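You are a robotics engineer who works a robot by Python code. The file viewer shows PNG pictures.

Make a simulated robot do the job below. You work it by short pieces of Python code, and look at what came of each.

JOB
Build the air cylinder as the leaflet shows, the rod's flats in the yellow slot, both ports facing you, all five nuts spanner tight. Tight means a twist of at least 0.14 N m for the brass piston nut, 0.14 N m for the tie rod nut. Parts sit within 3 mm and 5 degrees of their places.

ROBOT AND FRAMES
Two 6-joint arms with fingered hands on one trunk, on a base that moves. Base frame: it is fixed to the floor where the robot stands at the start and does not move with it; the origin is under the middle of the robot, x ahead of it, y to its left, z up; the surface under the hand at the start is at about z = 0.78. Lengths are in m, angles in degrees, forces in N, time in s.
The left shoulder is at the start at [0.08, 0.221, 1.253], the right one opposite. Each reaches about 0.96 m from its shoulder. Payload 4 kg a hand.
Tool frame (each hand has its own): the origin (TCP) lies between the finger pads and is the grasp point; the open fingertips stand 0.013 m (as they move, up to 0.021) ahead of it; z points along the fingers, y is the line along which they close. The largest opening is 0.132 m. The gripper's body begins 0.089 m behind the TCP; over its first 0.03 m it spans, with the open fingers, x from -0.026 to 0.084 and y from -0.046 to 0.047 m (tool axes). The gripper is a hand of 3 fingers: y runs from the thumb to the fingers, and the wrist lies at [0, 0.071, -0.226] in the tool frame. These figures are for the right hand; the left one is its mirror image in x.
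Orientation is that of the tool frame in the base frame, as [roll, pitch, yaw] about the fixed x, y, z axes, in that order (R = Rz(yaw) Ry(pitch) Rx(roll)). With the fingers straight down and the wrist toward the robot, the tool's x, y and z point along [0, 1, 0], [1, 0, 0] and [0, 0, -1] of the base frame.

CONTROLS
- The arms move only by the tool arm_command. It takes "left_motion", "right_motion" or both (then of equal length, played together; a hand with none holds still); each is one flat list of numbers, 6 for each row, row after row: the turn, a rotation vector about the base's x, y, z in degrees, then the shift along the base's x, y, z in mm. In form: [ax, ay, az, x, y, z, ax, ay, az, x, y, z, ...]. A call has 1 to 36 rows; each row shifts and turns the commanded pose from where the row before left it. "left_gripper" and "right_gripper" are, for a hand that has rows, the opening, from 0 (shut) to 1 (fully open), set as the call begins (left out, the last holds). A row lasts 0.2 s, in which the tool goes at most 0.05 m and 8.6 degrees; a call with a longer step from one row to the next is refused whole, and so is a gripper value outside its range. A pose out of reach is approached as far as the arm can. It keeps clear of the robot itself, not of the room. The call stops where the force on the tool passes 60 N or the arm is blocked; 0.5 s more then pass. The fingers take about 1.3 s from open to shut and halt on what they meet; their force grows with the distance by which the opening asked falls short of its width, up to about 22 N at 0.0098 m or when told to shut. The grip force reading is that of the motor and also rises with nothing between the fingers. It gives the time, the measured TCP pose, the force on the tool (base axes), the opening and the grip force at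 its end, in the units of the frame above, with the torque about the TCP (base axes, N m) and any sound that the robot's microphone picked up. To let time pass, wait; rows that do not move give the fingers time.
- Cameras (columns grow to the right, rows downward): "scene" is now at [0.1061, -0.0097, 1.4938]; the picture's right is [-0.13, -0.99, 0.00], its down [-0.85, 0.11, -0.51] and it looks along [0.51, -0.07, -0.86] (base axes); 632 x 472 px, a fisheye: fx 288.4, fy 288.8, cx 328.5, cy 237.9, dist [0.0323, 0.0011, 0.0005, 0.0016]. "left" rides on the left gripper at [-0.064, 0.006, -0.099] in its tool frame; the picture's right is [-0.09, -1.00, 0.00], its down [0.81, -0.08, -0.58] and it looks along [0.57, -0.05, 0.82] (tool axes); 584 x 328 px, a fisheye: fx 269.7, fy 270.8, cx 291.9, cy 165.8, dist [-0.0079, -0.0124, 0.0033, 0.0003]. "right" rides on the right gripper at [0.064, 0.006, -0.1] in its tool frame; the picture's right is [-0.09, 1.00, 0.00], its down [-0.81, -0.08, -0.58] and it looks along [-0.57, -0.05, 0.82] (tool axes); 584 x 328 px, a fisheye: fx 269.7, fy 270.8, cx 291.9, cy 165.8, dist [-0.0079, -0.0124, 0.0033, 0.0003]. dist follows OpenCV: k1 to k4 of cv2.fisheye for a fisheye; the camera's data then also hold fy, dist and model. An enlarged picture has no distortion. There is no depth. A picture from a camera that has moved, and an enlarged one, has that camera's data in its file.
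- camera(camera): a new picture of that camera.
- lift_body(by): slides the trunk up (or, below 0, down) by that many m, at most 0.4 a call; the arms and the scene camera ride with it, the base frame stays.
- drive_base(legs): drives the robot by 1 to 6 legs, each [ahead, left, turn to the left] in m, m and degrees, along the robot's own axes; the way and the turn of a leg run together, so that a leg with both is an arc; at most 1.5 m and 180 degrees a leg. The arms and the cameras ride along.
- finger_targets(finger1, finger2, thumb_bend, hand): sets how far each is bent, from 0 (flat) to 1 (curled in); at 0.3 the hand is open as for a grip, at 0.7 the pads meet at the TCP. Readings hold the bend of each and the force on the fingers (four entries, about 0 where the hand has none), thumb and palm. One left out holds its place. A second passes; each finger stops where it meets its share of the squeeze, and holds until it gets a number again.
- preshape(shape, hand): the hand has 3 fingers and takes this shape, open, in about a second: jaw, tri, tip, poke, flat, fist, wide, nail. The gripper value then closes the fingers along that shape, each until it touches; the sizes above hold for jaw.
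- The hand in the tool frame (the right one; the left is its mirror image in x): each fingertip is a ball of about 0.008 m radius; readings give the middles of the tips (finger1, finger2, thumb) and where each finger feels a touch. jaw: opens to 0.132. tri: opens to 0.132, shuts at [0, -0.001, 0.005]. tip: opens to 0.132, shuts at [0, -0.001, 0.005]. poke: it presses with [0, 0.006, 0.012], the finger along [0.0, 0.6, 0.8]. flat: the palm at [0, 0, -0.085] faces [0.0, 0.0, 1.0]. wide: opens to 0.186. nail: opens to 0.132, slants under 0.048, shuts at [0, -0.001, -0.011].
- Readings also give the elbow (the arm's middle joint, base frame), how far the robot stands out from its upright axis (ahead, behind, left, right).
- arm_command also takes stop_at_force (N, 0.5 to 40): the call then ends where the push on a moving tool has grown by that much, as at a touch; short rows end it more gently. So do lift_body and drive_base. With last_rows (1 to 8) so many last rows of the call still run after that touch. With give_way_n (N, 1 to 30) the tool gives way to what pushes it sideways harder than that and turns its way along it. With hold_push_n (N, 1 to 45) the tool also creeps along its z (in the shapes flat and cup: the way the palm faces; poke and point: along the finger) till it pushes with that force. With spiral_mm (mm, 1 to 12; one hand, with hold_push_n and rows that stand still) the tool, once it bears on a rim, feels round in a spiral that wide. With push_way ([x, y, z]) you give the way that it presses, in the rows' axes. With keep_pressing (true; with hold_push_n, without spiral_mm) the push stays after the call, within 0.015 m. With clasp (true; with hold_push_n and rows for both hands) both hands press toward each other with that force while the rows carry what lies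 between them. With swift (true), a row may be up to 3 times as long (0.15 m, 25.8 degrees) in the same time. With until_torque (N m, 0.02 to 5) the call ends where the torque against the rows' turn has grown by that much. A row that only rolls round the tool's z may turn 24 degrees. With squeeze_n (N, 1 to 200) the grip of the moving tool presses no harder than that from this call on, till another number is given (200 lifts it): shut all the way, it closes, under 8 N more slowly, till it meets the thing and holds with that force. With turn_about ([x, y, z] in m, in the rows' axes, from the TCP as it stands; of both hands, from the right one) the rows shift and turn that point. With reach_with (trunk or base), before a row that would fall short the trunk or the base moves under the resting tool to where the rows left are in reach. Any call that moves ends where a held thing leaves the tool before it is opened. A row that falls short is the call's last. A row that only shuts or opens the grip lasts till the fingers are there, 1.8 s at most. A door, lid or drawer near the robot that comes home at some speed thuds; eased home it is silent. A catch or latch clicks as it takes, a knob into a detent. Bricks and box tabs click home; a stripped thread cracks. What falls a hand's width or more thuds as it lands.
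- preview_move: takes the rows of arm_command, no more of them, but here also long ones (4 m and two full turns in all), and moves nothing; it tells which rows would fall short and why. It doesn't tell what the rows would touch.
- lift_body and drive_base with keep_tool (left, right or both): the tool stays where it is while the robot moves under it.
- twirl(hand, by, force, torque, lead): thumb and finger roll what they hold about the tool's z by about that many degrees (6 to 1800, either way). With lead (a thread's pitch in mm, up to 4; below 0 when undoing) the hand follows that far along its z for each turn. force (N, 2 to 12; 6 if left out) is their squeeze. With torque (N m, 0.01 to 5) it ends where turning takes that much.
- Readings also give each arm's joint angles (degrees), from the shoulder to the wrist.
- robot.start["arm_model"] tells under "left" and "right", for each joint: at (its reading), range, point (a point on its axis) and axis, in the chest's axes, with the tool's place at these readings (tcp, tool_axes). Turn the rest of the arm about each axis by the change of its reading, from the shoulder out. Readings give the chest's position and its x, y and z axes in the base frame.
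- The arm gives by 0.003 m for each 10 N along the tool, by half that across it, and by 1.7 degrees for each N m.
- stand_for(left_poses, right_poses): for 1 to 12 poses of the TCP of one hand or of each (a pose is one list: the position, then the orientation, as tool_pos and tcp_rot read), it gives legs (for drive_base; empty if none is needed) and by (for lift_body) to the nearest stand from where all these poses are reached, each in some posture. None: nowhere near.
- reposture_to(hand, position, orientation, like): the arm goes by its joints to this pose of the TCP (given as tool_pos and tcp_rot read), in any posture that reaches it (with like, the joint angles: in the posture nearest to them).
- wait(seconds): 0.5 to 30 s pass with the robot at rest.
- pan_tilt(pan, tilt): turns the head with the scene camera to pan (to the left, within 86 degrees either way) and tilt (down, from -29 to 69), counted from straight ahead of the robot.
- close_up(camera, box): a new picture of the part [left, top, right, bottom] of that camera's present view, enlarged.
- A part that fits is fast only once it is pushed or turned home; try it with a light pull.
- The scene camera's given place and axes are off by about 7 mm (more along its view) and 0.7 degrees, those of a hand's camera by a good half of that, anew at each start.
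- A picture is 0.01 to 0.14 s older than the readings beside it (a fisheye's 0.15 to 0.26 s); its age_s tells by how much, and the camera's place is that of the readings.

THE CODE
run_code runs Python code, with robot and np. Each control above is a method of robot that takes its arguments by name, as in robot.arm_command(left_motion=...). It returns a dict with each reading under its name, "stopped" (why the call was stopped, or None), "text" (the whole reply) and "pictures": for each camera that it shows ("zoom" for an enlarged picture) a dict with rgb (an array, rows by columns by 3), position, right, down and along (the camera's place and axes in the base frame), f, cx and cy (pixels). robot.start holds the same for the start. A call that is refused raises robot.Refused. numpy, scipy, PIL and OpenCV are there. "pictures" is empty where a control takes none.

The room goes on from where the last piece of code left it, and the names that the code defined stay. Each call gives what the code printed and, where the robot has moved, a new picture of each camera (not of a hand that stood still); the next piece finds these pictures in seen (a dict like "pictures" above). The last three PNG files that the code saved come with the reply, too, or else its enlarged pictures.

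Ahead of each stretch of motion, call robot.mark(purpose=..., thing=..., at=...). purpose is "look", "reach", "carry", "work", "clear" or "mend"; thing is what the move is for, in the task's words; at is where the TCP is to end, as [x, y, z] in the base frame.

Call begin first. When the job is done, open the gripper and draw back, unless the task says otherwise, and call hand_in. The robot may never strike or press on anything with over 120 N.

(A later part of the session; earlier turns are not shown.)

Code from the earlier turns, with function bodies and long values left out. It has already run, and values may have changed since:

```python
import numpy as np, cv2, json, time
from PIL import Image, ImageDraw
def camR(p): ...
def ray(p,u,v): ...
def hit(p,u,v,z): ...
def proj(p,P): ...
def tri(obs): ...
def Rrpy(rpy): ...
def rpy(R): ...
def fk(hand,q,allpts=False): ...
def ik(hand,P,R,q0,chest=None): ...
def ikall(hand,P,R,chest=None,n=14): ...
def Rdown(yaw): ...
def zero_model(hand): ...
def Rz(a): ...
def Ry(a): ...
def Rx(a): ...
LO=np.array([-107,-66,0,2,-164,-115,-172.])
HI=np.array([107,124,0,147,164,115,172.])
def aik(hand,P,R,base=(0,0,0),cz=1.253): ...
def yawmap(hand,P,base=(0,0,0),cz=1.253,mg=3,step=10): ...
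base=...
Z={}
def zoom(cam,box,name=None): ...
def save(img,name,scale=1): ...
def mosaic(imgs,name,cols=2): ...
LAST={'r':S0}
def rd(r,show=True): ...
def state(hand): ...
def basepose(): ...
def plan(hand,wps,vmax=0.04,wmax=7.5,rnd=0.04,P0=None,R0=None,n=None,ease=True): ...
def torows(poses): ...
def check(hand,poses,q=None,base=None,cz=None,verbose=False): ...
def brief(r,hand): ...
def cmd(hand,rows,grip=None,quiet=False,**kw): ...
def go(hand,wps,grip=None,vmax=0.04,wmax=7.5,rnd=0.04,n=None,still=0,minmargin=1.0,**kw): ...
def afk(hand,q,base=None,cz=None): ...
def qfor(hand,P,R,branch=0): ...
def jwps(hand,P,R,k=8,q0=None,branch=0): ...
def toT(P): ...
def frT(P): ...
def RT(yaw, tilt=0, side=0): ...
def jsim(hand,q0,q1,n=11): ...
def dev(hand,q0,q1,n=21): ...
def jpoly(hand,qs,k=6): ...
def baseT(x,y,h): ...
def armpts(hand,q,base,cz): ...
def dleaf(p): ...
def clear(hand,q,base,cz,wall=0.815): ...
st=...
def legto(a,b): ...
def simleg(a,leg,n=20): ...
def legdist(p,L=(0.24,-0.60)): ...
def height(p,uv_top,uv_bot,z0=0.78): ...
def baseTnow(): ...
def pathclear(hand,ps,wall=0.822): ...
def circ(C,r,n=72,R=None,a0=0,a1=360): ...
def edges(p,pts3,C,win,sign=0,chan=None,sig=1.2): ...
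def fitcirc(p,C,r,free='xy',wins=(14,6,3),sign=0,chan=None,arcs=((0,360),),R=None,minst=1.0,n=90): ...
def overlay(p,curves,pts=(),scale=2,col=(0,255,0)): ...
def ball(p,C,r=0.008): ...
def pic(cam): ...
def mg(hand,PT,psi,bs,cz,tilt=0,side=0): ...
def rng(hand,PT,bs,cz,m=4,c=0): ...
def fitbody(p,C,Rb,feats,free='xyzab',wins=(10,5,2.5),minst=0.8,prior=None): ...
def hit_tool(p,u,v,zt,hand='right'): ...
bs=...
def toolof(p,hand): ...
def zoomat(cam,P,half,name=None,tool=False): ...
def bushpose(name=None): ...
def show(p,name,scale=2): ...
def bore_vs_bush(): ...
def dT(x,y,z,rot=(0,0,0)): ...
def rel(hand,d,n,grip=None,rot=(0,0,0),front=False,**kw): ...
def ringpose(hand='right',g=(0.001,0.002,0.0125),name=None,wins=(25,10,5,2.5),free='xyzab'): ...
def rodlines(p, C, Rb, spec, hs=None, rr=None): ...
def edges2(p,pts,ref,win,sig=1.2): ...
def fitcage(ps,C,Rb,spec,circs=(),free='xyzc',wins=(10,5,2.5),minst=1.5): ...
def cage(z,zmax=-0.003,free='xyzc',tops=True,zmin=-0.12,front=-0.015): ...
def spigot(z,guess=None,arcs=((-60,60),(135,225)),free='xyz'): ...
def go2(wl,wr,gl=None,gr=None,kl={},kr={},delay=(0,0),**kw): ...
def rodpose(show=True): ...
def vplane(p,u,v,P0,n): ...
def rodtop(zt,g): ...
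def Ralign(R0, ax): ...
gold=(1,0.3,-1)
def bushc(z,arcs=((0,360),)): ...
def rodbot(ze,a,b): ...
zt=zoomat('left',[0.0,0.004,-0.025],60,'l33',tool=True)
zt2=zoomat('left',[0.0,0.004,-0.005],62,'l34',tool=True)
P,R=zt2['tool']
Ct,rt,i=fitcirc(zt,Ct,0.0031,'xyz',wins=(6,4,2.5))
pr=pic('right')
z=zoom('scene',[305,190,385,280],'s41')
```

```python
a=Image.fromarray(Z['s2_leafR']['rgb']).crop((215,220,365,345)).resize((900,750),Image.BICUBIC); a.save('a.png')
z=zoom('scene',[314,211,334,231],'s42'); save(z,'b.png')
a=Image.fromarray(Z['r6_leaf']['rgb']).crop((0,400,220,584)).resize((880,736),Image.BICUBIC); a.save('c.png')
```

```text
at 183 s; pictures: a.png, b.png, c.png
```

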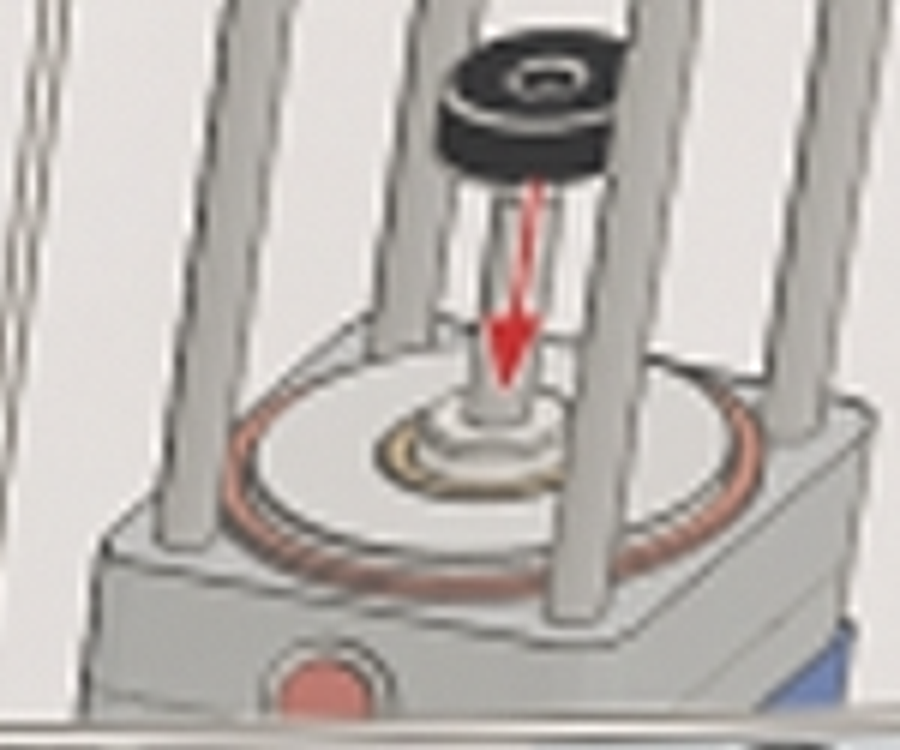

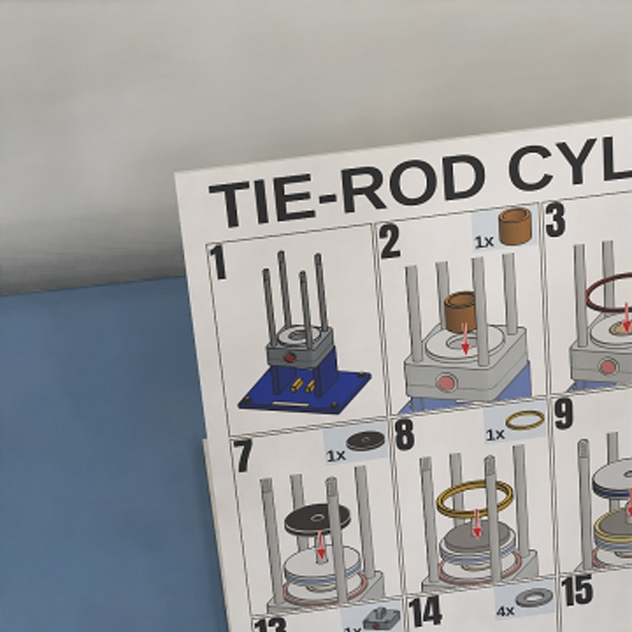

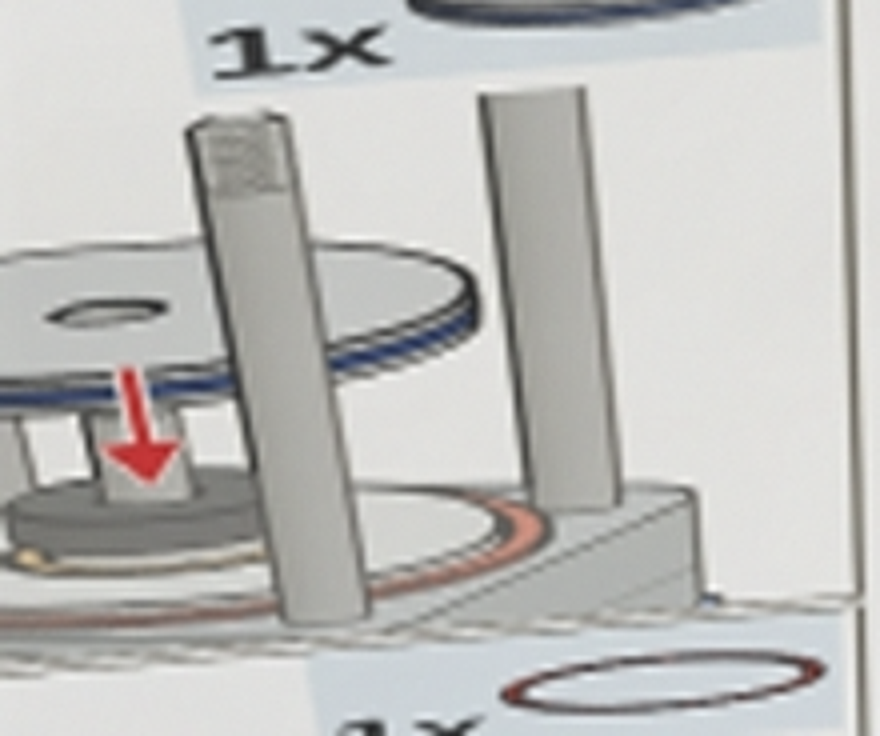

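```python
zw=zoom('left',[170,40,400,300],'l35'); save(zw,'a.png')
Cb2,rb,i=fitcirc(zt2,frT([0.355,-0.0755,0.8895]),0.0137,'xyr',sign=-1,chan=gold,wins=(14,6,3),arcs=((-110,60),)); print('bush',toT(Cb2),rb,i)
Csh,rs,i=fitcirc(zt2,frT([0.355,-0.0755,0.900]),0.0093,'xyz',wins=(14,6,3),arcs=((-150,-20),(20,150))); print('shoulder',toT(Csh),rs,i)
save(overlay(zt2,[circ(Cb2,rb),circ(Csh,rs)],[Cb2,Csh]),'b.png')
```

```text
bush [ 0.3536 -0.0739  0.8895] 0.013556380344984081 {'rms': 0.17, 'n': 27, 'inl': 24}
shoulder [ 0.357  -0.0747  0.9049] 0.0093 {'rms': 0.79, 'n': 41, 'inl': 24}
at 183 s; pictures: a.png, b.png
```

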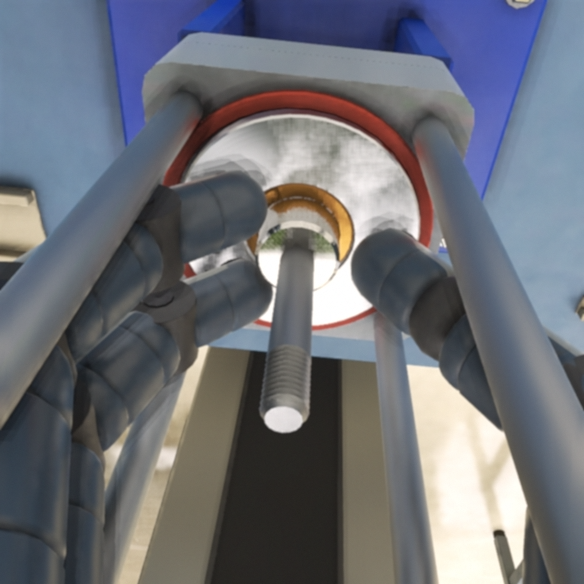

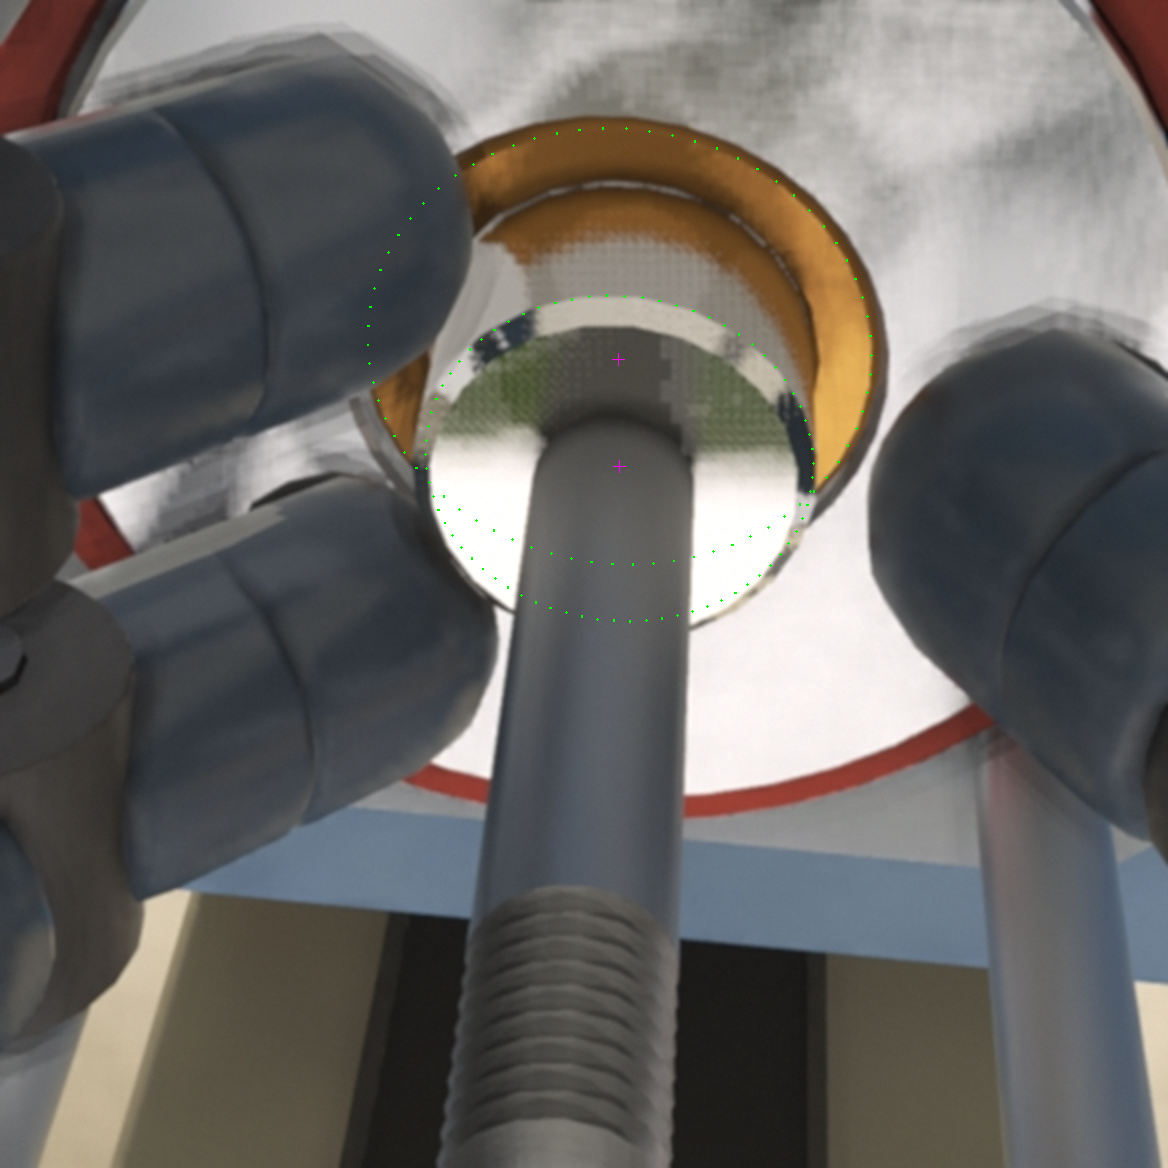

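```python
robot.mark(purpose='work',thing='seat the rod flats in the yellow slot',at=[0.343,-0.1205,0.908])
r=cmd('left',dT(-0.5,2.5,2)+dT(0,0,2)+[0.0]*6*2,grip=0.22)
zt2=zoomat('left',[0.0,0.002,0.0],62,'l36',tool=True)
zw=zoom('left',[170,40,400,300],'l37')
```

```text
t 184.3 stopped: None | left pos [0.3435, -0.1211, 0.9073] rot [177.5, -1.1, 172.0] F [-2.8, -1.5, -1.0] M [0.06, -0.28, 0.04] open 0.029 grip 0.0 ff [0.0, 0.0, 0.0, 0.0, 0.1, 3.0] q [-28.0, -6.6, 0.0, 101.3, 33.9, -78.3, 115.6]
   > left_mean force: [-3.1, -0.66, -0.8]
   > right_mean force: [-0.17, -0.13, 0.23]
   > left joints allow a turn about the tool's z of: [60.0, -40.0]
   > stops so far: 1
at 184 s; pictures: scene, left, 391_zoom.png, 392_zoom.png
```

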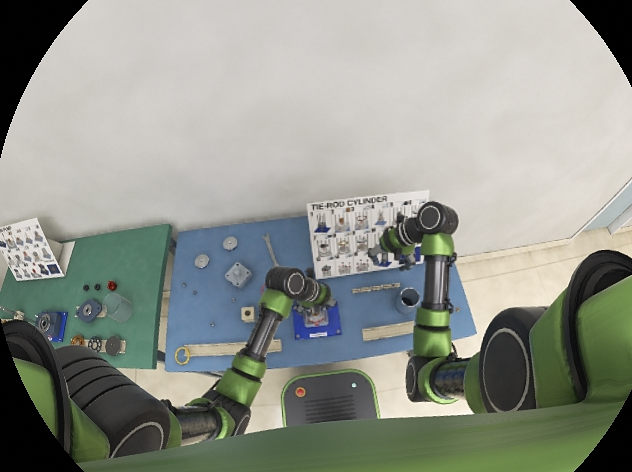

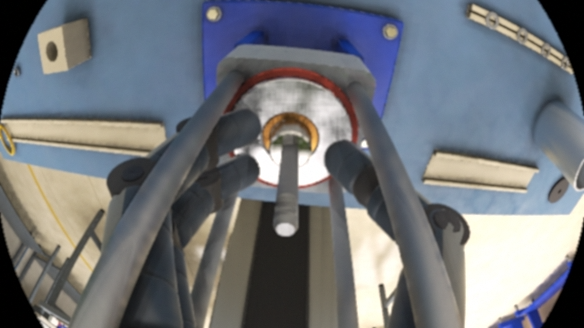

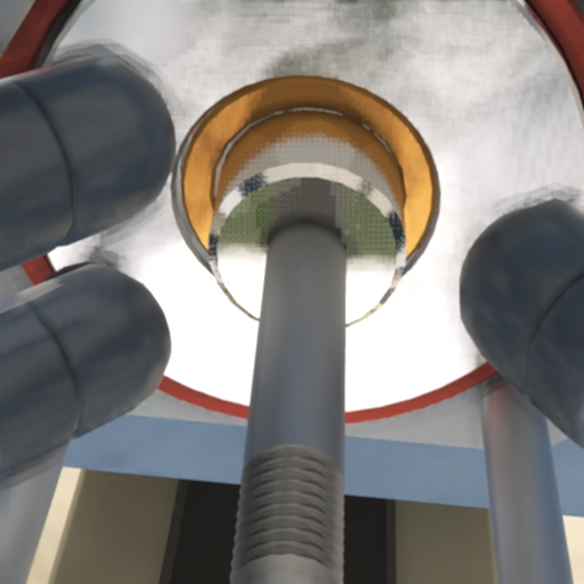

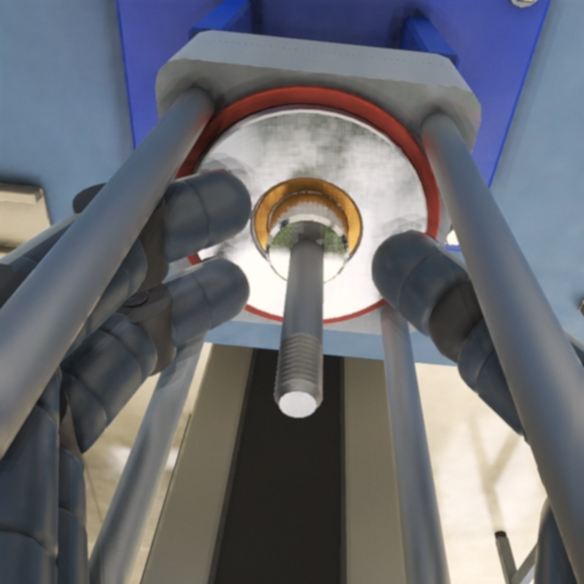

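```python
def rodstate(z,gtop):
    Cb2,rb,i=fitcirc(z,frT([0.354,-0.0745,0.8895]),0.0137,'xyr',sign=-1,chan=gold,wins=(14,6,3),arcs=((-110,100),)); print('bush',toT(Cb2),rb,i)
    Ct,rt,i=fitcirc(z,gtop,0.0031,'xy',wins=(12,8,4))
    Ct,rt,i=fitcirc(z,Ct,0.0031,'xyz',wins=(4,3,2)); print('top',toT(Ct),i)
    return Cb2,rb,Ct
Cb2,rb,Ct=rodstate(zw,hit(zw,297,403,0.9496))
zt=zoomat('left',Ct,25,'l38'); Ct,rt,i=fitcirc(zt,Ct,0.0031,'xyz',wins=(10,5,3)); print(toT(Ct),i)
Cb3,rb,i=fitcirc(zt2,Cb2,0.0137,'xyr',sign=-1,chan=gold,wins=(6,3),arcs=((-110,100),)); print(toT(Cb3),rb,i)
# tie rod edges as vertical reference
import itertools
cv=[]
for sx,sy in itertools.product((1,-1),(1,-1)):
    c=toT(Cb3)+np.array([sx*0.02825,sy*0.02825,0]); 
    cam=toT(zw['position']); d=c[:2]-cam[:2]; d/=np.linalg.norm(d); nn=np.array([-d[1],d[0],0])
    for s in (1,-1): cv.append(np.array([frT(c+s*0.004*nn+np.array([0,0,h])) for h in np.linspace(-0.005,0.1,30)]))
save(overlay(zw,cv+[circ(Cb3,0.0308),circ(Ct,0.0031)],[Cb3,Cb3+np.array([0,0,0.060]),Ct]),'a.png')
```

```text
bush [ 0.3537 -0.0742  0.8895] 0.013616603055568527 {'rms': 0.28, 'n': 52, 'inl': 47}
top [ 0.3562 -0.0756  0.9506] {'rms': 0.25, 'n': 89, 'inl': 88}
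[ 0.355  -0.0756  0.9495] {'rms': 0.81, 'n': 89, 'inl': 53}
[ 0.3534 -0.0743  0.8895] 0.013619434856003164 {'rms': 0.17, 'n': 44, 'inl': 41}
at 184 s; pictures: a.png
```

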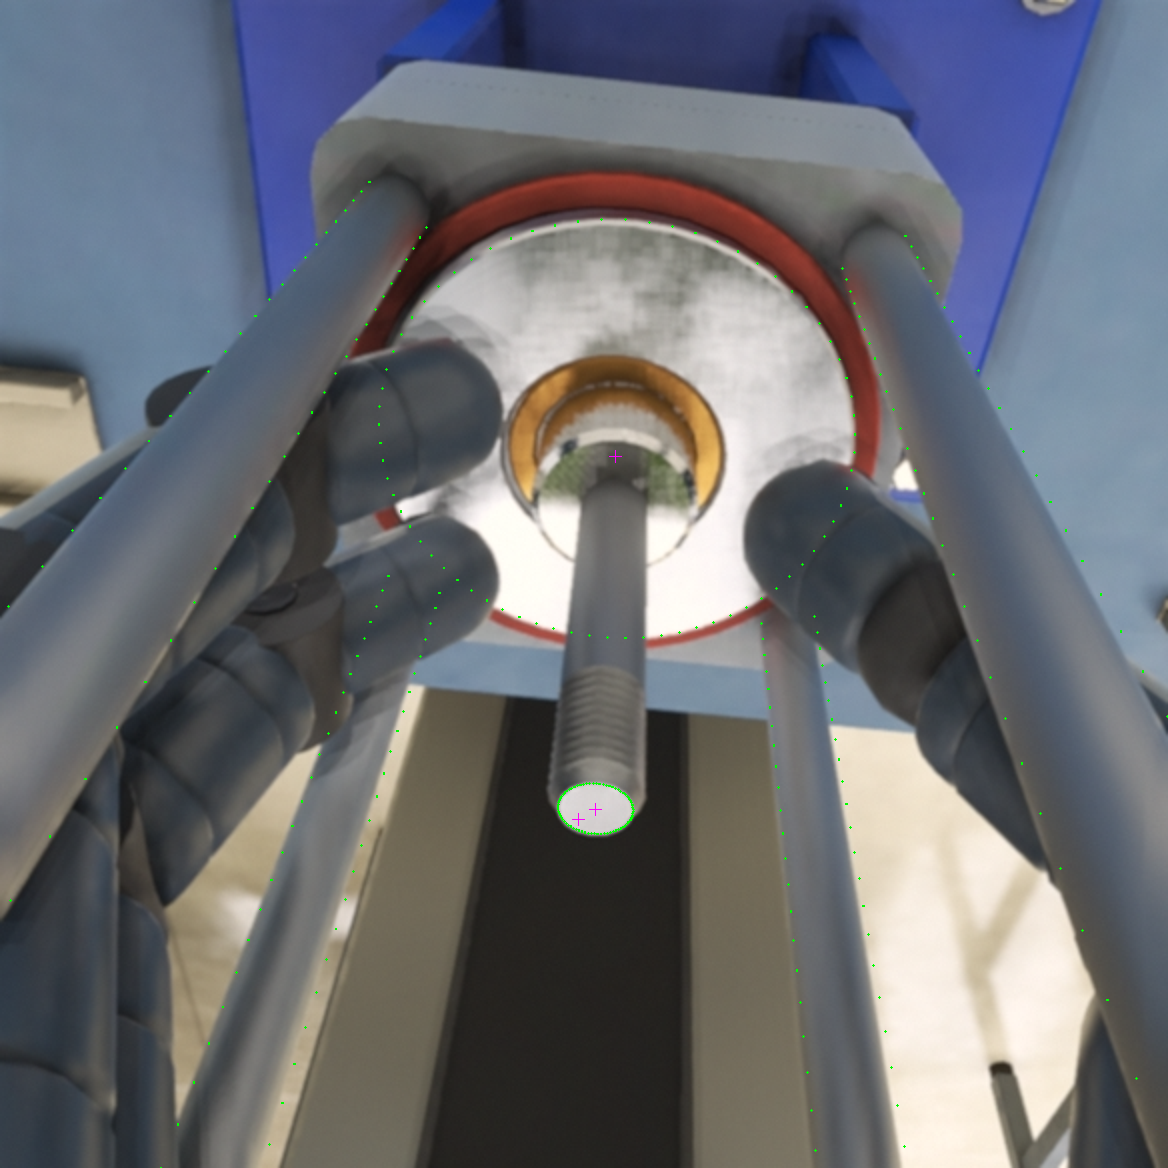

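```python
P,R=state('left'); print(toT(P))
Pg=frT([0.3555,toT(P)[1]-0.0008,0.945])
robot.mark(purpose='work',thing='ease the rod upright so its flats drop in the yellow slot',at=[float(x) for x in Pg])
r=go('left',[(Pg,RT(180))],vmax=0.012)
r=cmd('left',[0.0]*6*5,grip=0.0,squeeze_n=3)
zw=zoom('left',[170,20,400,280],'l39')
```

```text
[ 0.3564 -0.0752  0.9073]
t 185.9 stopped: None | left pos [0.3429, -0.1229, 0.9451] rot [-180.0, -0.4, 172.4] F [0.3, 0.2, 0.6] M [-0.03, -0.03, 0.0] open 0.0291 grip 0.1 ff [0.0, 0.0, 0.0, 0.0, 0.0, 0.1] q [-26.9, -7.6, 0.0, 108.3, 35.6, -82.0, 117.7]
   > left joints allow a turn about the tool's z of: [50.0, -40.0]
   > stops so far: 1
t 188.2 stopped: None | left pos [0.3426, -0.123, 0.9453] rot [-180.0, -0.4, 172.4] F [0.2, -0.1, 0.0] M [0.01, 0.04, 0.0] open 0.0002 grip 2.7 ff [0.0, 0.4, 0.1, 0.1, 0.0, 0.0] q [-26.9, -7.6, 0.0, 108.3, 35.6, -82.0, 117.7]
   > left_mean force: [0.05, -0.03, 0.24]
   > left_touch: [-, [0.0052, 0.0014, 0.0058], -]
   > right_mean force: [0.01, 0.0, -0.09]
   > left joints allow a turn about the tool's z of: [50.0, -40.0]
   > stops so far: 1
at 188 s; pictures: scene, left, 397_zoom.png
```

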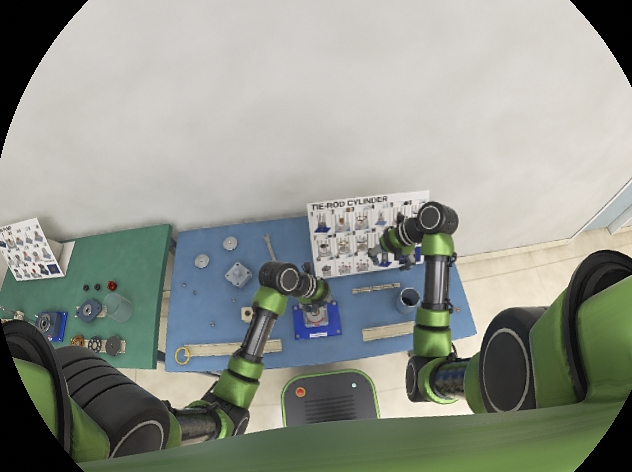

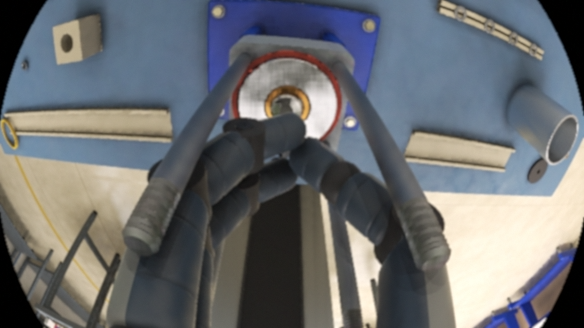

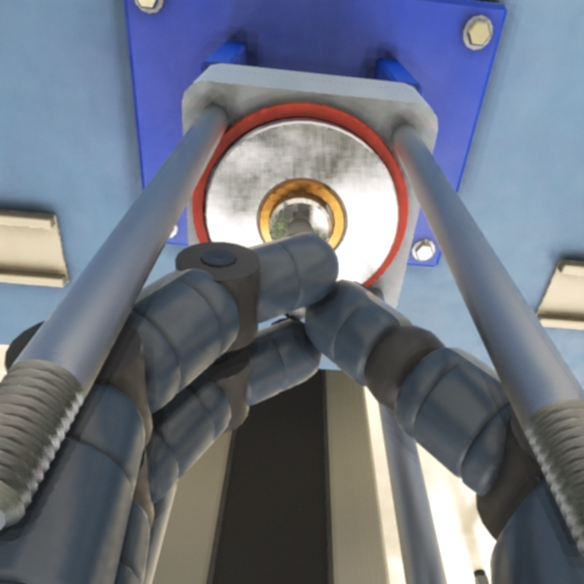

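```python
z=zoomat('left',frT([0.354,-0.0745,0.891]),30,'l40'); z2=zoomat('left',[0,0,0.005],35,'l41',tool=True)
print(LAST['r']['text'])
```

```text
clock: 188.2
left_tool_pos: [0.3426, -0.123, 0.9453]
left_tcp_rot: [-180.0, -0.4, 172.4]
left_force: [0.2, -0.1, 0.0]
left_mean force: [0.05, -0.03, 0.24]
left_moment: [0.01, 0.04, 0.0]
left_opening: 0.0002
left_finger_force: 2.7
left_shape: jaw
left_bend: [0.72, 0.72, 0.71]
left_finger forces: [0.0, 0.4, 0.1, 0.1, 0.0, 0.0]
left_fingertips: [[-0.0126, 0.0021, 0.0051], [0.0119, 0.0045, 0.0051], [0.0002, -0.0071, 0.0031]]
left_touch: [-, [0.0052, 0.0014, 0.0058], -]
left_joint angles: [-26.9, -7.6, 0.0, 108.3, 35.6, -82.0, 117.7]
left_elbow: [0.066, 0.1426, 1.1462]
right_tool_pos: [0.3766, -0.3531, 1.0404]
right_tcp_rot: [179.8, 0.2, -22.4]
right_force: [0.3, 0.5, 0.3]
right_mean force: [0.01, 0.0, -0.09]
right_moment: [0.02, -0.01, -0.01]
right_opening: 0.0581
right_finger_force: 0.1
right_shape: jaw
right_bend: [0.52, 0.53, 0.52]
right_finger forces: [0.1, 0.0, 0.1, 0.1, 0.0, 0.0]
right_fingertips: [[0.0122, 0.0372, 0.005], [-0.0123, 0.0375, 0.005], [-0.001, -0.0383, 0.0041]]
right_joint angles: [11.8, -1.9, 0.0, 118.8, 42.4, -108.5, 110.3]
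right_elbow: [0.044, -0.3129, 1.1464]
left joints allow a turn about the tool's z of: [50.0, -40.0]
trunk travel left (down, up): [-0.775, 0.065]
robot x, y, heading: [-0.0307, -0.0719, -7.4]
stands out: [0.527, 0.29, 0.317, 0.35]
chest position: [-0.0277, -0.0751, 1.5222]
chest axes: [[0.9918, -0.1281, -0.0015], [0.1281, 0.9918, 0.0004], [0.0014, -0.0006, 1.0]]
head pan, tilt: [-7.5, 58.9]
stops so far: 1
at 188 s; pictures: 400_zoom.png, 401_zoom.png
```

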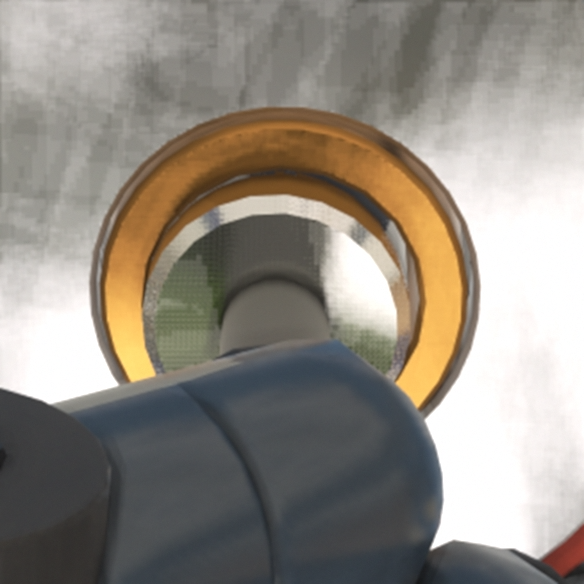

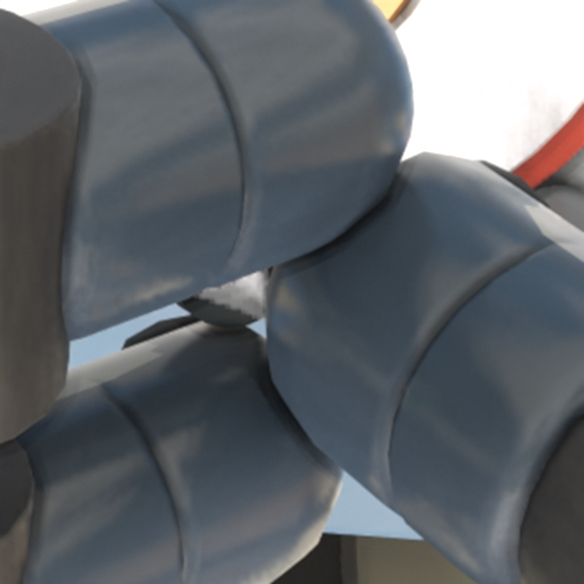

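```python
b,cz=basepose(); print(b,cz,baseTnow())
print('LO',LO,'HI',HI)
parts={'bump':('right',(0.514,-0.556,0.80)),'mag':('right',(0.265,-0.516,0.80)),'brass':('right',(0.301,-0.597,0.79)),'tube':('right',(0.363,-0.412,0.86)),'wash1':('right',(0.434,-0.244,0.80)),'wash4':('right',(0.434,-0.373,0.80)),
'A':('left',(0.69,0.234,0.80)),'B':('left',(0.623,0.351,0.80)),'yel':('left',(0.252,0.411,0.80)),'red':('left',(0.475,0.074,0.80)),'cap':('left',(0.544,0.19,0.83)),'n1':('left',(0.53,0.423,0.79)),'n3':('left',(0.365,0.295,0.79)),'span':('left',(0.64,0.068,0.79)),
'fxL':('left',(0.355,-0.075,0.93)),'fxLhi':('left',(0.355,-0.075,1.06)),'fxR':('right',(0.355,-0.075,0.93)),'fxRhi':('right',(0.355,-0.075,1.06))}
for cz_ in (1.52,1.45,1.40,1.35,1.30):
    print('--- cz',cz_)
    for k,(h,P) in parts.items(): print('  ',k,h,rng(h,P,b,cz_,c=0 if h=='right' else 180))
```

```text
(np.float64(-0.03127034281221311), -0.0751, np.float64(-7.359527997336024)) 1.5222 (np.float64(-0.02120030365884028), np.float64(-0.078539107865867), np.float64(0.14047200266397564))
LO [-107.  -66.    0.    2. -164. -115. -172.] HI [107. 124.   0. 147. 164. 115. 172.]
--- cz 1.52
   bump right -180..-125 -110..-35 155..175
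   mag right -180..-145 -130..5 80..175
   brass right -180..-150 -135..175
   tube right -180..-120 -100..10 130..175
   wash1 right -180..-90 -75..85 110..175
   wash4 right -180..-110 -95..175
   A left -
   B left -
   yel left 0..110 175..315 330..355
   red left 0..250 270..355
   cap left 0..65 125..265 285..355
   n1 left 245..295 310..355
   n3 left 0..100 135..290 305..355
   span left -
   fxL left 130..225 245..335
   fxLhi left 160..220 245..310
   fxR right -155..-65 -40..50
   fxRhi right -125..-65 -40..20
--- cz 1.45
   bump right -180..-130 -110..25 95..175
   mag right -180..-145 -130..-25 110..175
   brass right -180..-150 -130..-20 95..175
   tube right -180..-120 -100..-10 150..175
   wash1 right -180..-90 -70..35 160..175
   wash4 right -180..-110 -90..20 140..175
   A left 245..270 285..310
   B left 0..0 220..280 300..355
   yel left 0..80 210..315 335..355
   red left 0..25 135..250 270..355
   cap left 0..40 150..265 285..355
   n1 left 0..45 195..290 310..355
   n3 left 0..55 175..285 305..355
   span left 190..255 270..340
   fxL left 145..220 245..320
   fxLhi left 175..220 250..290
   fxR right -140..-65 -40..35
   fxRhi right -110..-70 -35..5
--- cz 1.4
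   bump right -180..-130 -110..10 110..175
   mag right -180..-145 -125..-35 125..175
   brass right -180..-150 -130..-35 110..175
   tube right -180..-120 -100..-20 160..175
   wash1 right -180..-90 -70..25 175..175
   wash4 right -180..-110 -90..5 155..175
   A left 210..270 290..345
   B left 0..25 195..280 300..355
   yel left 0..65 220..315 335..355
   red left 0..10 150..250 270..355
   cap left 0..25 165..265 285..355
   n1 left 0..85 155..290 310..355
   n3 left 0..40 190..285 305..355
   span left 0..5 160..255 275..355
   fxL left 155..220 245..310
   fxLhi left 195..215 250..270
   fxR right -130..-65 -40..25
   fxRhi right -90..-70 -35..-15
--- cz 1.35
   bump right -180..-130 -110..-10 130..175
   mag right -180..-145 -125..-45 135..175
   brass right -180..-150 -130..-45 125..175
   tube right -180..-120 -100..-30 170..175
   wash1 right -175..-95 -70..10
   wash4 right -180..-110 -90..-5 165..175
   A left 0..5 190..270 290..355
   B left 0..50 170..280 300..355
   yel left 0..55 235..315 335..355
   red left 165..250 270..355
   cap left 0..10 180..265 290..355
   n1 left 0..60 180..290 310..355
   n3 left 0..30 205..285 305..355
   span left 0..35 130..250 275..355
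   fxL left 170..220 250..300
   fxLhi left -
   fxR right -120..-65 -40..15
   fxRhi right -
--- cz 1.3
   bump right -180..-130 -105..-25 145..175
   mag right -180..-150 -125..-55 145..175
   brass right -180..-155 -130..-55 135..175
   tube right -180..-125 -95..-45
   wash1 right -165..-95 -70..0
   wash4 right -180..-115 -90..-20 175..175
   A left 0..25 170..265 290..355
   B left 0..50 170..280 300..355
   yel left 0..45 245..310 335..355
   red left 175..250 275..345
   cap left 0..0 190..260 290..355
   n1 left 0..45 195..290 315..355
   n3 left 0..20 215..285 310..355
   span left 0..20 150..250 275..355
   fxL left 185..215 250..285
   fxLhi left -
   fxR right -105..-70 -35..0
   fxRhi right -
at 188 s; pictures: none, as the robot has not moved
```

```python
def bT(dx,dy=0,dth=0):
    p=toT([b[0],b[1],0]); q=frT([p[0]+dx,p[1]+dy,0]); return (q[0],q[1],b[2]+dth)
for dx,dy,cz_ in ((0.06,0,1.52),(0.09,0,1.52),(0.09,0,1.55),(0.12,0,1.55),(0.06,0.06,1.52),(0.03,0.10,1.50)):
    print('--- dx',dx,dy,'cz',cz_)
    print('  '+' | '.join('%s %s'%(k,rng(h,P,bT(dx,dy),cz_,c=0 if h=='right' else 180)) for k,(h,P) in parts.items()))
for zz in (0.85,0.9,0.95,1.0): print(zz,'A',rng('left',(0.69,0.234,zz),b,1.522,c=180),'B',rng('left',(0.623,0.351,zz),b,1.522,c=180))
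```

```text
--- dx 0.06 0 cz 1.52
  bump -180..-130 -115..10 105..175 | mag -180..-155 -140..-5 75..175 | brass -180..-155 -140..20 45..175 | tube -180..-125 -105..0 130..175 | wash1 -180..-90 -70..65 135..175 | wash4 -180..-110 -95..45 110..175 | A 245..270 285..315 | B 0..0 225..285 300..355 | yel 0..115 190..325 340..355 | red 0..55 100..250 265..355 | cap 0..70 125..265 285..355 | n1 0..40 205..295 310..355 | n3 0..90 150..295 310..355 | span 190..255 270..335 | fxL 130..215 240..325 | fxLhi 155..215 240..300 | fxR -145..-55 -35..55 | fxRhi -120..-60 -35..25
--- dx 0.09 0 cz 1.52
  bump -180..-135 -115..175 | mag -180..-160 -145..-10 65..175 | brass -180..-160 -145..5 45..175 | tube -180..-125 -110..0 125..175 | wash1 -180..-85 -70..65 140..175 | wash4 -180..-110 -95..40 115..175 | A 215..270 285..345 | B 0..20 205..285 300..355 | yel 0..120 195..330 345..355 | red 0..45 110..250 265..355 | cap 0..55 135..270 285..355 | n1 0..65 185..300 315..355 | n3 0..95 155..300 310..355 | span 0..0 165..255 270..355 | fxL 125..215 235..320 | fxLhi 150..210 235..295 | fxR -140..-50 -35..55 | fxRhi -115..-55 -30..30
--- dx 0.09 0 cz 1.55
  bump -180..-135 -115..5 105..175 | mag -180..-160 -145..175 | brass -180..-160 -145..175 | tube -180..-125 -110..10 115..175 | wash1 -180..-85 -70..175 | wash4 -180..-110 -95..175 | A 245..275 285..315 | B 0..0 230..285 300..355 | yel 0..330 345..355 | red 0..250 265..355 | cap 0..270 285..355 | n1 0..40 215..300 315..355 | n3 0..300 310..355 | span 190..255 270..335 | fxL 120..215 235..330 | fxLhi 145..210 235..300 | fxR -150..-50 -35..65 | fxRhi -120..-55 -30..35
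--- dx 0.12 0 cz 1.55
  bump -180..-135 -120..175 | mag -180..-165 -150..175 | brass -180..-165 -150..175 | tube -180..-130 -115..5 110..175 | wash1 -180..-85 -70..175 | wash4 -180..-115 -100..175 | A 215..275 285..345 | B 0..20 210..290 305..355 | yel 0..340 350..355 | red 0..250 265..355 | cap 0..75 115..270 285..355 | n1 0..60 195..300 315..355 | n3 0..305 315..355 | span 165..255 270..355 | fxL 115..210 230..325 | fxLhi 140..210 230..295 | fxR -145..-45 -30..65 | fxRhi -115..-50 -25..40
--- dx 0.06 0.06 cz 1.52
  bump -180..-135 -120..-30 130..175 | mag -180..-160 -145..-5 65..175 | brass -180..-160 -145..175 | tube -180..-135 -115..-10 120..175 | wash1 -180..-100 -85..55 125..175 | wash4 -180..-120 -105..35 95..175 | A 230..265 280..315 | B 0..10 205..280 295..355 | yel 0..110 185..320 335..355 | red 0..60 80..240 260..355 | cap 0..60 115..260 275..355 | n1 0..65 170..290 305..355 | n3 0..80 140..285 300..355 | span 190..250 265..320 | fxL 120..210 230..320 | fxLhi 145..205 235..295 | fxR -155..-65 -45..45 | fxRhi -125..-65 -45..15
--- dx 0.03 0.1 cz 1.5
  bump -180..-140 -120..-55 155..175 | mag -180..-160 -140..-10 70..175 | brass -180..-160 -145..175 | tube -180..-135 -120..-15 120..175 | wash1 -180..-105 -90..40 125..175 | wash4 -180..-125 -110..25 100..175 | A 240..260 275..300 | B 0..5 200..275 290..355 | yel 0..85 185..310 325..355 | red 0..55 80..240 255..355 | cap 0..55 115..255 275..355 | n1 0..70 155..285 300..355 | n3 0..55 145..275 290..355 | span 205..245 260..300 | fxL 120..210 230..320 | fxLhi 145..205 235..295 | fxR -160..-75 -55..30 | fxRhi -130..-80 -50..0
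0.85 A - B 235..280 300..345
0.9 A 225..270 285..330 B 0..15 205..280 300..355
0.95 A 0..0 200..270 290..355 B 0..40 180..280 300..355
1.0 A 0..20 180..265 290..355 B 0..65 155..280 300..355
at 188 s; pictures: none, as the robot has not moved
```

```python
pl=pic('left'); pr=pic('right')
def az(p,u,v):
    d=toT(ray(p,u,v)); o=toT(p['position']); return o,d
def inter(a,b):
    (o1,d1),(o2,d2)=a,b
    s=np.linalg.solve(np.c_[d1[:2],-d2[:2]],o2[:2]-o1[:2]); return o1+d1*s[0],o2+d2*s[1]
save(pl,'a.png',2); save(pr,'b.png',2)
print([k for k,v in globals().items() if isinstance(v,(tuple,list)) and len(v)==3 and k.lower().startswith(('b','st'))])
```

```text
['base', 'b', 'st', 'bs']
at 188 s; pictures: a.png, b.png
```

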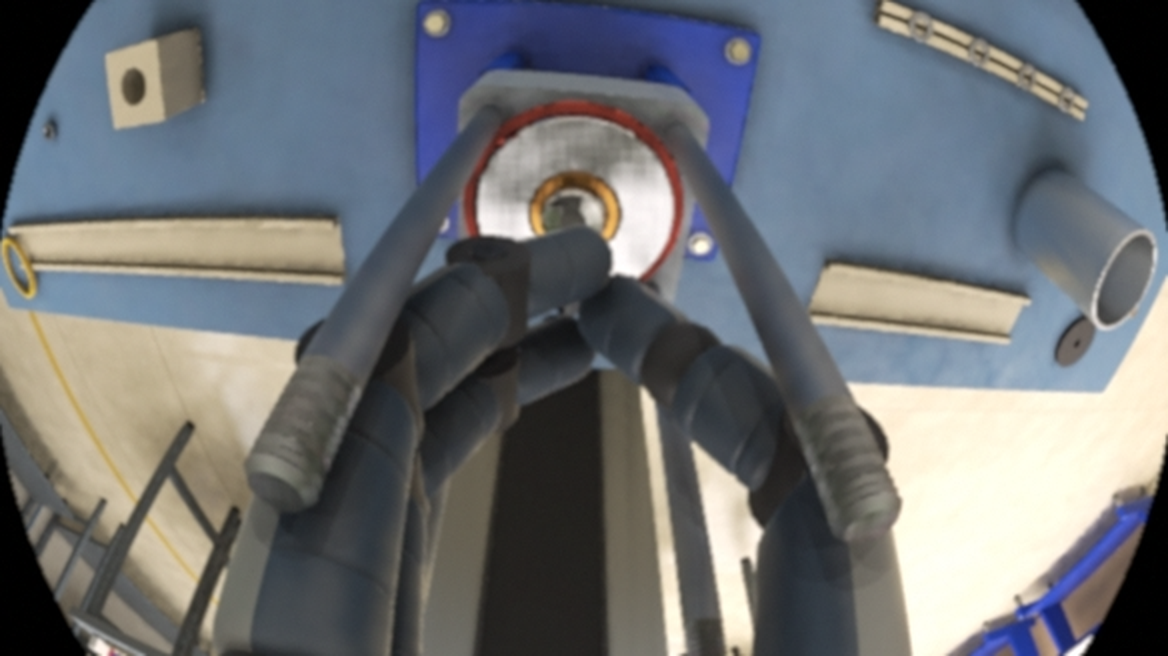

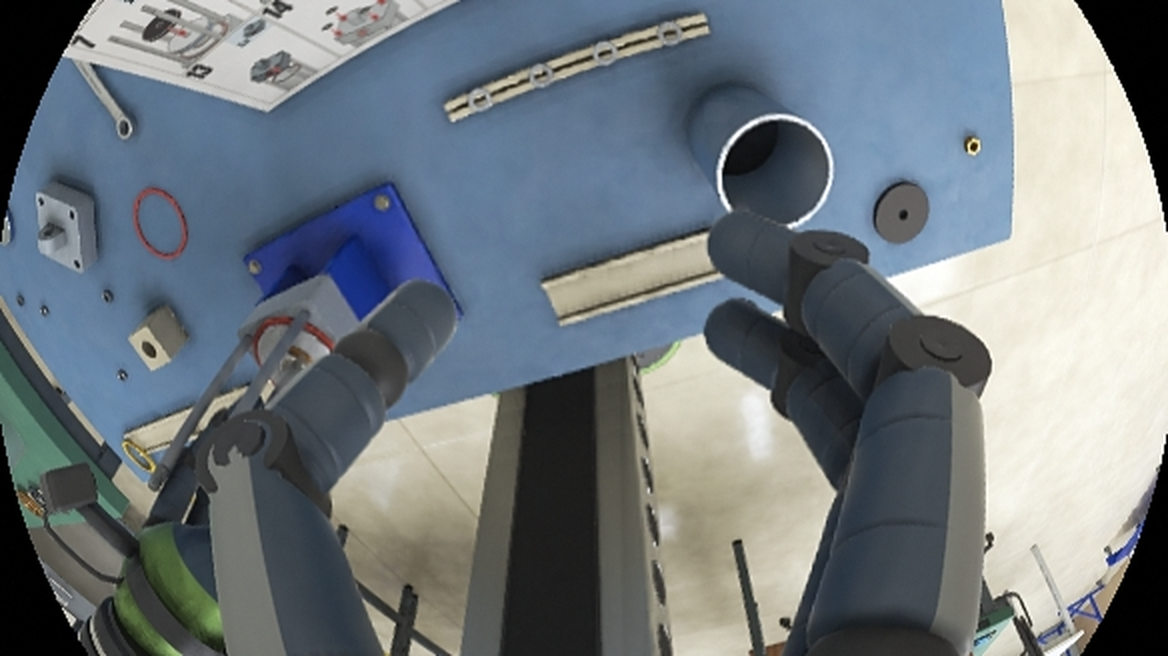

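```python
print(inter(az(pl,480/2,600/2),az(pr,508/2,600/2)))
print(inter(az(pl,607/2,600/2),az(pr,599/2,600/2)))
print(base,st,bs)
z=zoom('scene',[270,350,400,430],'s43')
```

```text
(array([-0.0832, -0.0126,  0.8077]), array([-0.0832, -0.0126,  0.8303]))
(array([-0.0714, -0.1379,  0.8042]), array([-0.0714, -0.1379,  0.855 ]))
(-0.18, -0.1, 0) (0.42, -0.87, 90) (np.float64(-0.03000831404035579), np.float64(-0.07471954738315018), -7.5)
at 188 s; pictures: 403_zoom.png
```

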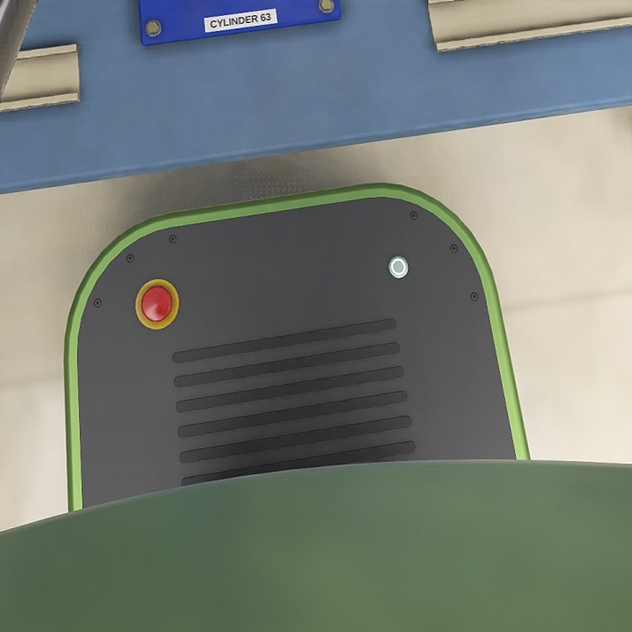

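```python
P,R=state('left'); pT=toT(P)
robot.mark(purpose='reach',thing='black bumper (right hand); left hand leaves the rod for the piston half',at=[float(x) for x in frT([0.505,-0.556,0.90])])
wl=[(frT([pT[0],pT[1],1.09]),RT(180)),(frT([0.44,0.06,1.08]),RT(200)),(frT([0.575,0.225,0.95]),RT(235))]
wr=[(frT([0.415,-0.556,0.93]),RT(-80))]
pl_=plan('left',wl,rnd=0.03); print([np.round(toT(p),3).tolist() for p,_ in pl_][:8]); print(check('left',pl_),check('right',plan('right',wr)))
r=go2(wl,wr,gl=0.58,gr=0.31,kl=dict(rnd=0.03),kr=dict(vmax=0.025,wmax=6),squeeze_n=200)
if not r['stopped']:
    r=rd(robot.drive_base(legs=[[0.09,0,0]]),False); brief(r,'right'); print(baseTnow())
```

```text
[[0.356, -0.077, 0.945], [0.356, -0.077, 0.965], [0.356, -0.077, 1.003], [0.356, -0.077, 1.042], [0.359, -0.072, 1.08], [0.378, -0.042, 1.087], [0.398, -0.009, 1.085], [0.418, 0.024, 1.083]]
(np.float64(12.2), np.float64(7.2), array([ 15.,  15.,   0.,  83.,  31., -72., 127.])) (np.float64(6.7), np.float64(4.4), array([ 43.,   2.,   0.,  96.,  32., -74., 124.]))
t 192.4 stopped: None | left pos [0.5999, 0.1502, 0.9501] rot [-179.9, 0.4, -132.4] F [0.0, 0.3, 0.7] M [-0.02, 0.03, -0.01] open 0.0768 grip 0.2 ff [0.0, 0.0, 0.1, 0.1, 0.0, 0.0] q [15.0, 13.8, 0.0, 84.0, 31.2, -71.9, 126.9]
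   > left joints allow a turn about the tool's z of: [80.0, -30.0]
   > right joints allow a turn about the tool's z of: [40.0, -70.0]
   > stops so far: 1
t 192.4 stopped: None | right pos [0.3406, -0.6032, 0.93] rot [-180.0, -0.1, -87.5] F [0.2, 1.1, -0.4] M [0.0, 0.01, -0.05] open 0.0408 grip 0.1 ff [0.1, 0.0, 0.1, 0.0, 0.1, 0.1] q [43.6, 1.3, 0.0, 96.3, 32.7, -73.6, 123.9]
   > left joints allow a turn about the tool's z of: [80.0, -30.0]
   > right joints allow a turn about the tool's z of: [40.0, -70.0]
   > stops so far: 1
t 194.5 stopped: None | right pos [0.4298, -0.615, 0.93] rot [-180.0, -0.1, -87.5] F [-0.1, -0.7, 0.1] M [-0.01, 0.0, -0.03] open 0.0408 grip 0.0 ff [0.0, 0.1, 0.0, 0.0, 0.0, 0.0] q [43.5, 1.2, 0.0, 96.2, 32.7, -73.5, 123.9]
   > stops so far: 1
(np.float64(0.06697385720656668), np.float64(-0.07792481503558701), np.float64(0.14047200266397564))
at 194 s; pictures: scene, right, left
```

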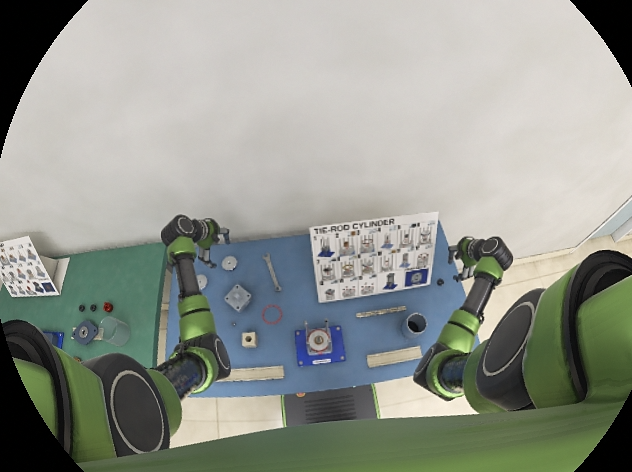

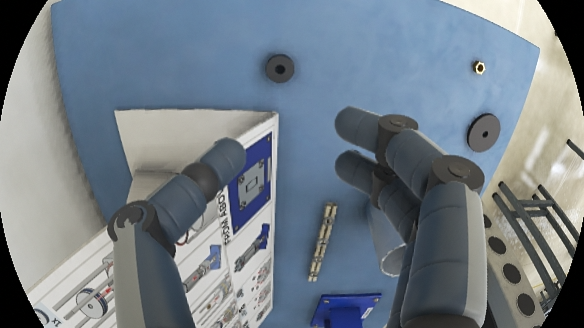

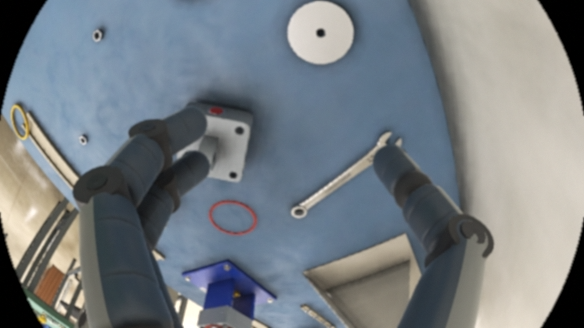

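```python
z1=zoom('left',[215,270,275,328],'l42_slot')
z2=zoom('right',[255,43,305,93],'r42_bump')
z3=zoom('left',[281,0,361,72],'l42_A')
Cbm,r_,i=fitcirc(z2,hit(z2,292,292,0.79),0.0044,'xyr',wins=(25,10,4)); print(toT(Cbm),r_,i)
Cbo,r_,i=fitcirc(z2,Cbm,0.013,'xyr',wins=(25,10,4),arcs=((30,170),)); print(toT(Cbo),r_,i)
CA,r_,i=fitcirc(z3,hit(z3,285,265,0.79),0.031,'xyr',wins=(25,10,4),sign=-1); print(toT(CA),r_,i)
CAh,r_,i=fitcirc(z3,CA,0.0044,'xyr',wins=(12,6,3),sign=1); print(toT(CAh),r_,i)
```

```text
[ 0.5168 -0.5533  0.79  ] 0.004581004781676576 {'rms': 0.55, 'n': 83, 'inl': 56}
[ 0.5169 -0.5531  0.79  ] 0.012953666554145964 {'rms': 0.19, 'n': 35, 'inl': 35}
[0.7048 0.2427 0.79  ] 0.0312078138075354 {'rms': 0.38, 'n': 86, 'inl': 73}
[0.7047 0.2425 0.79  ] 0.004365232493120568 {'rms': 0.2, 'n': 88, 'inl': 88}
at 194 s; pictures: 407_zoom.png, 408_zoom.png, 409_zoom.png
```

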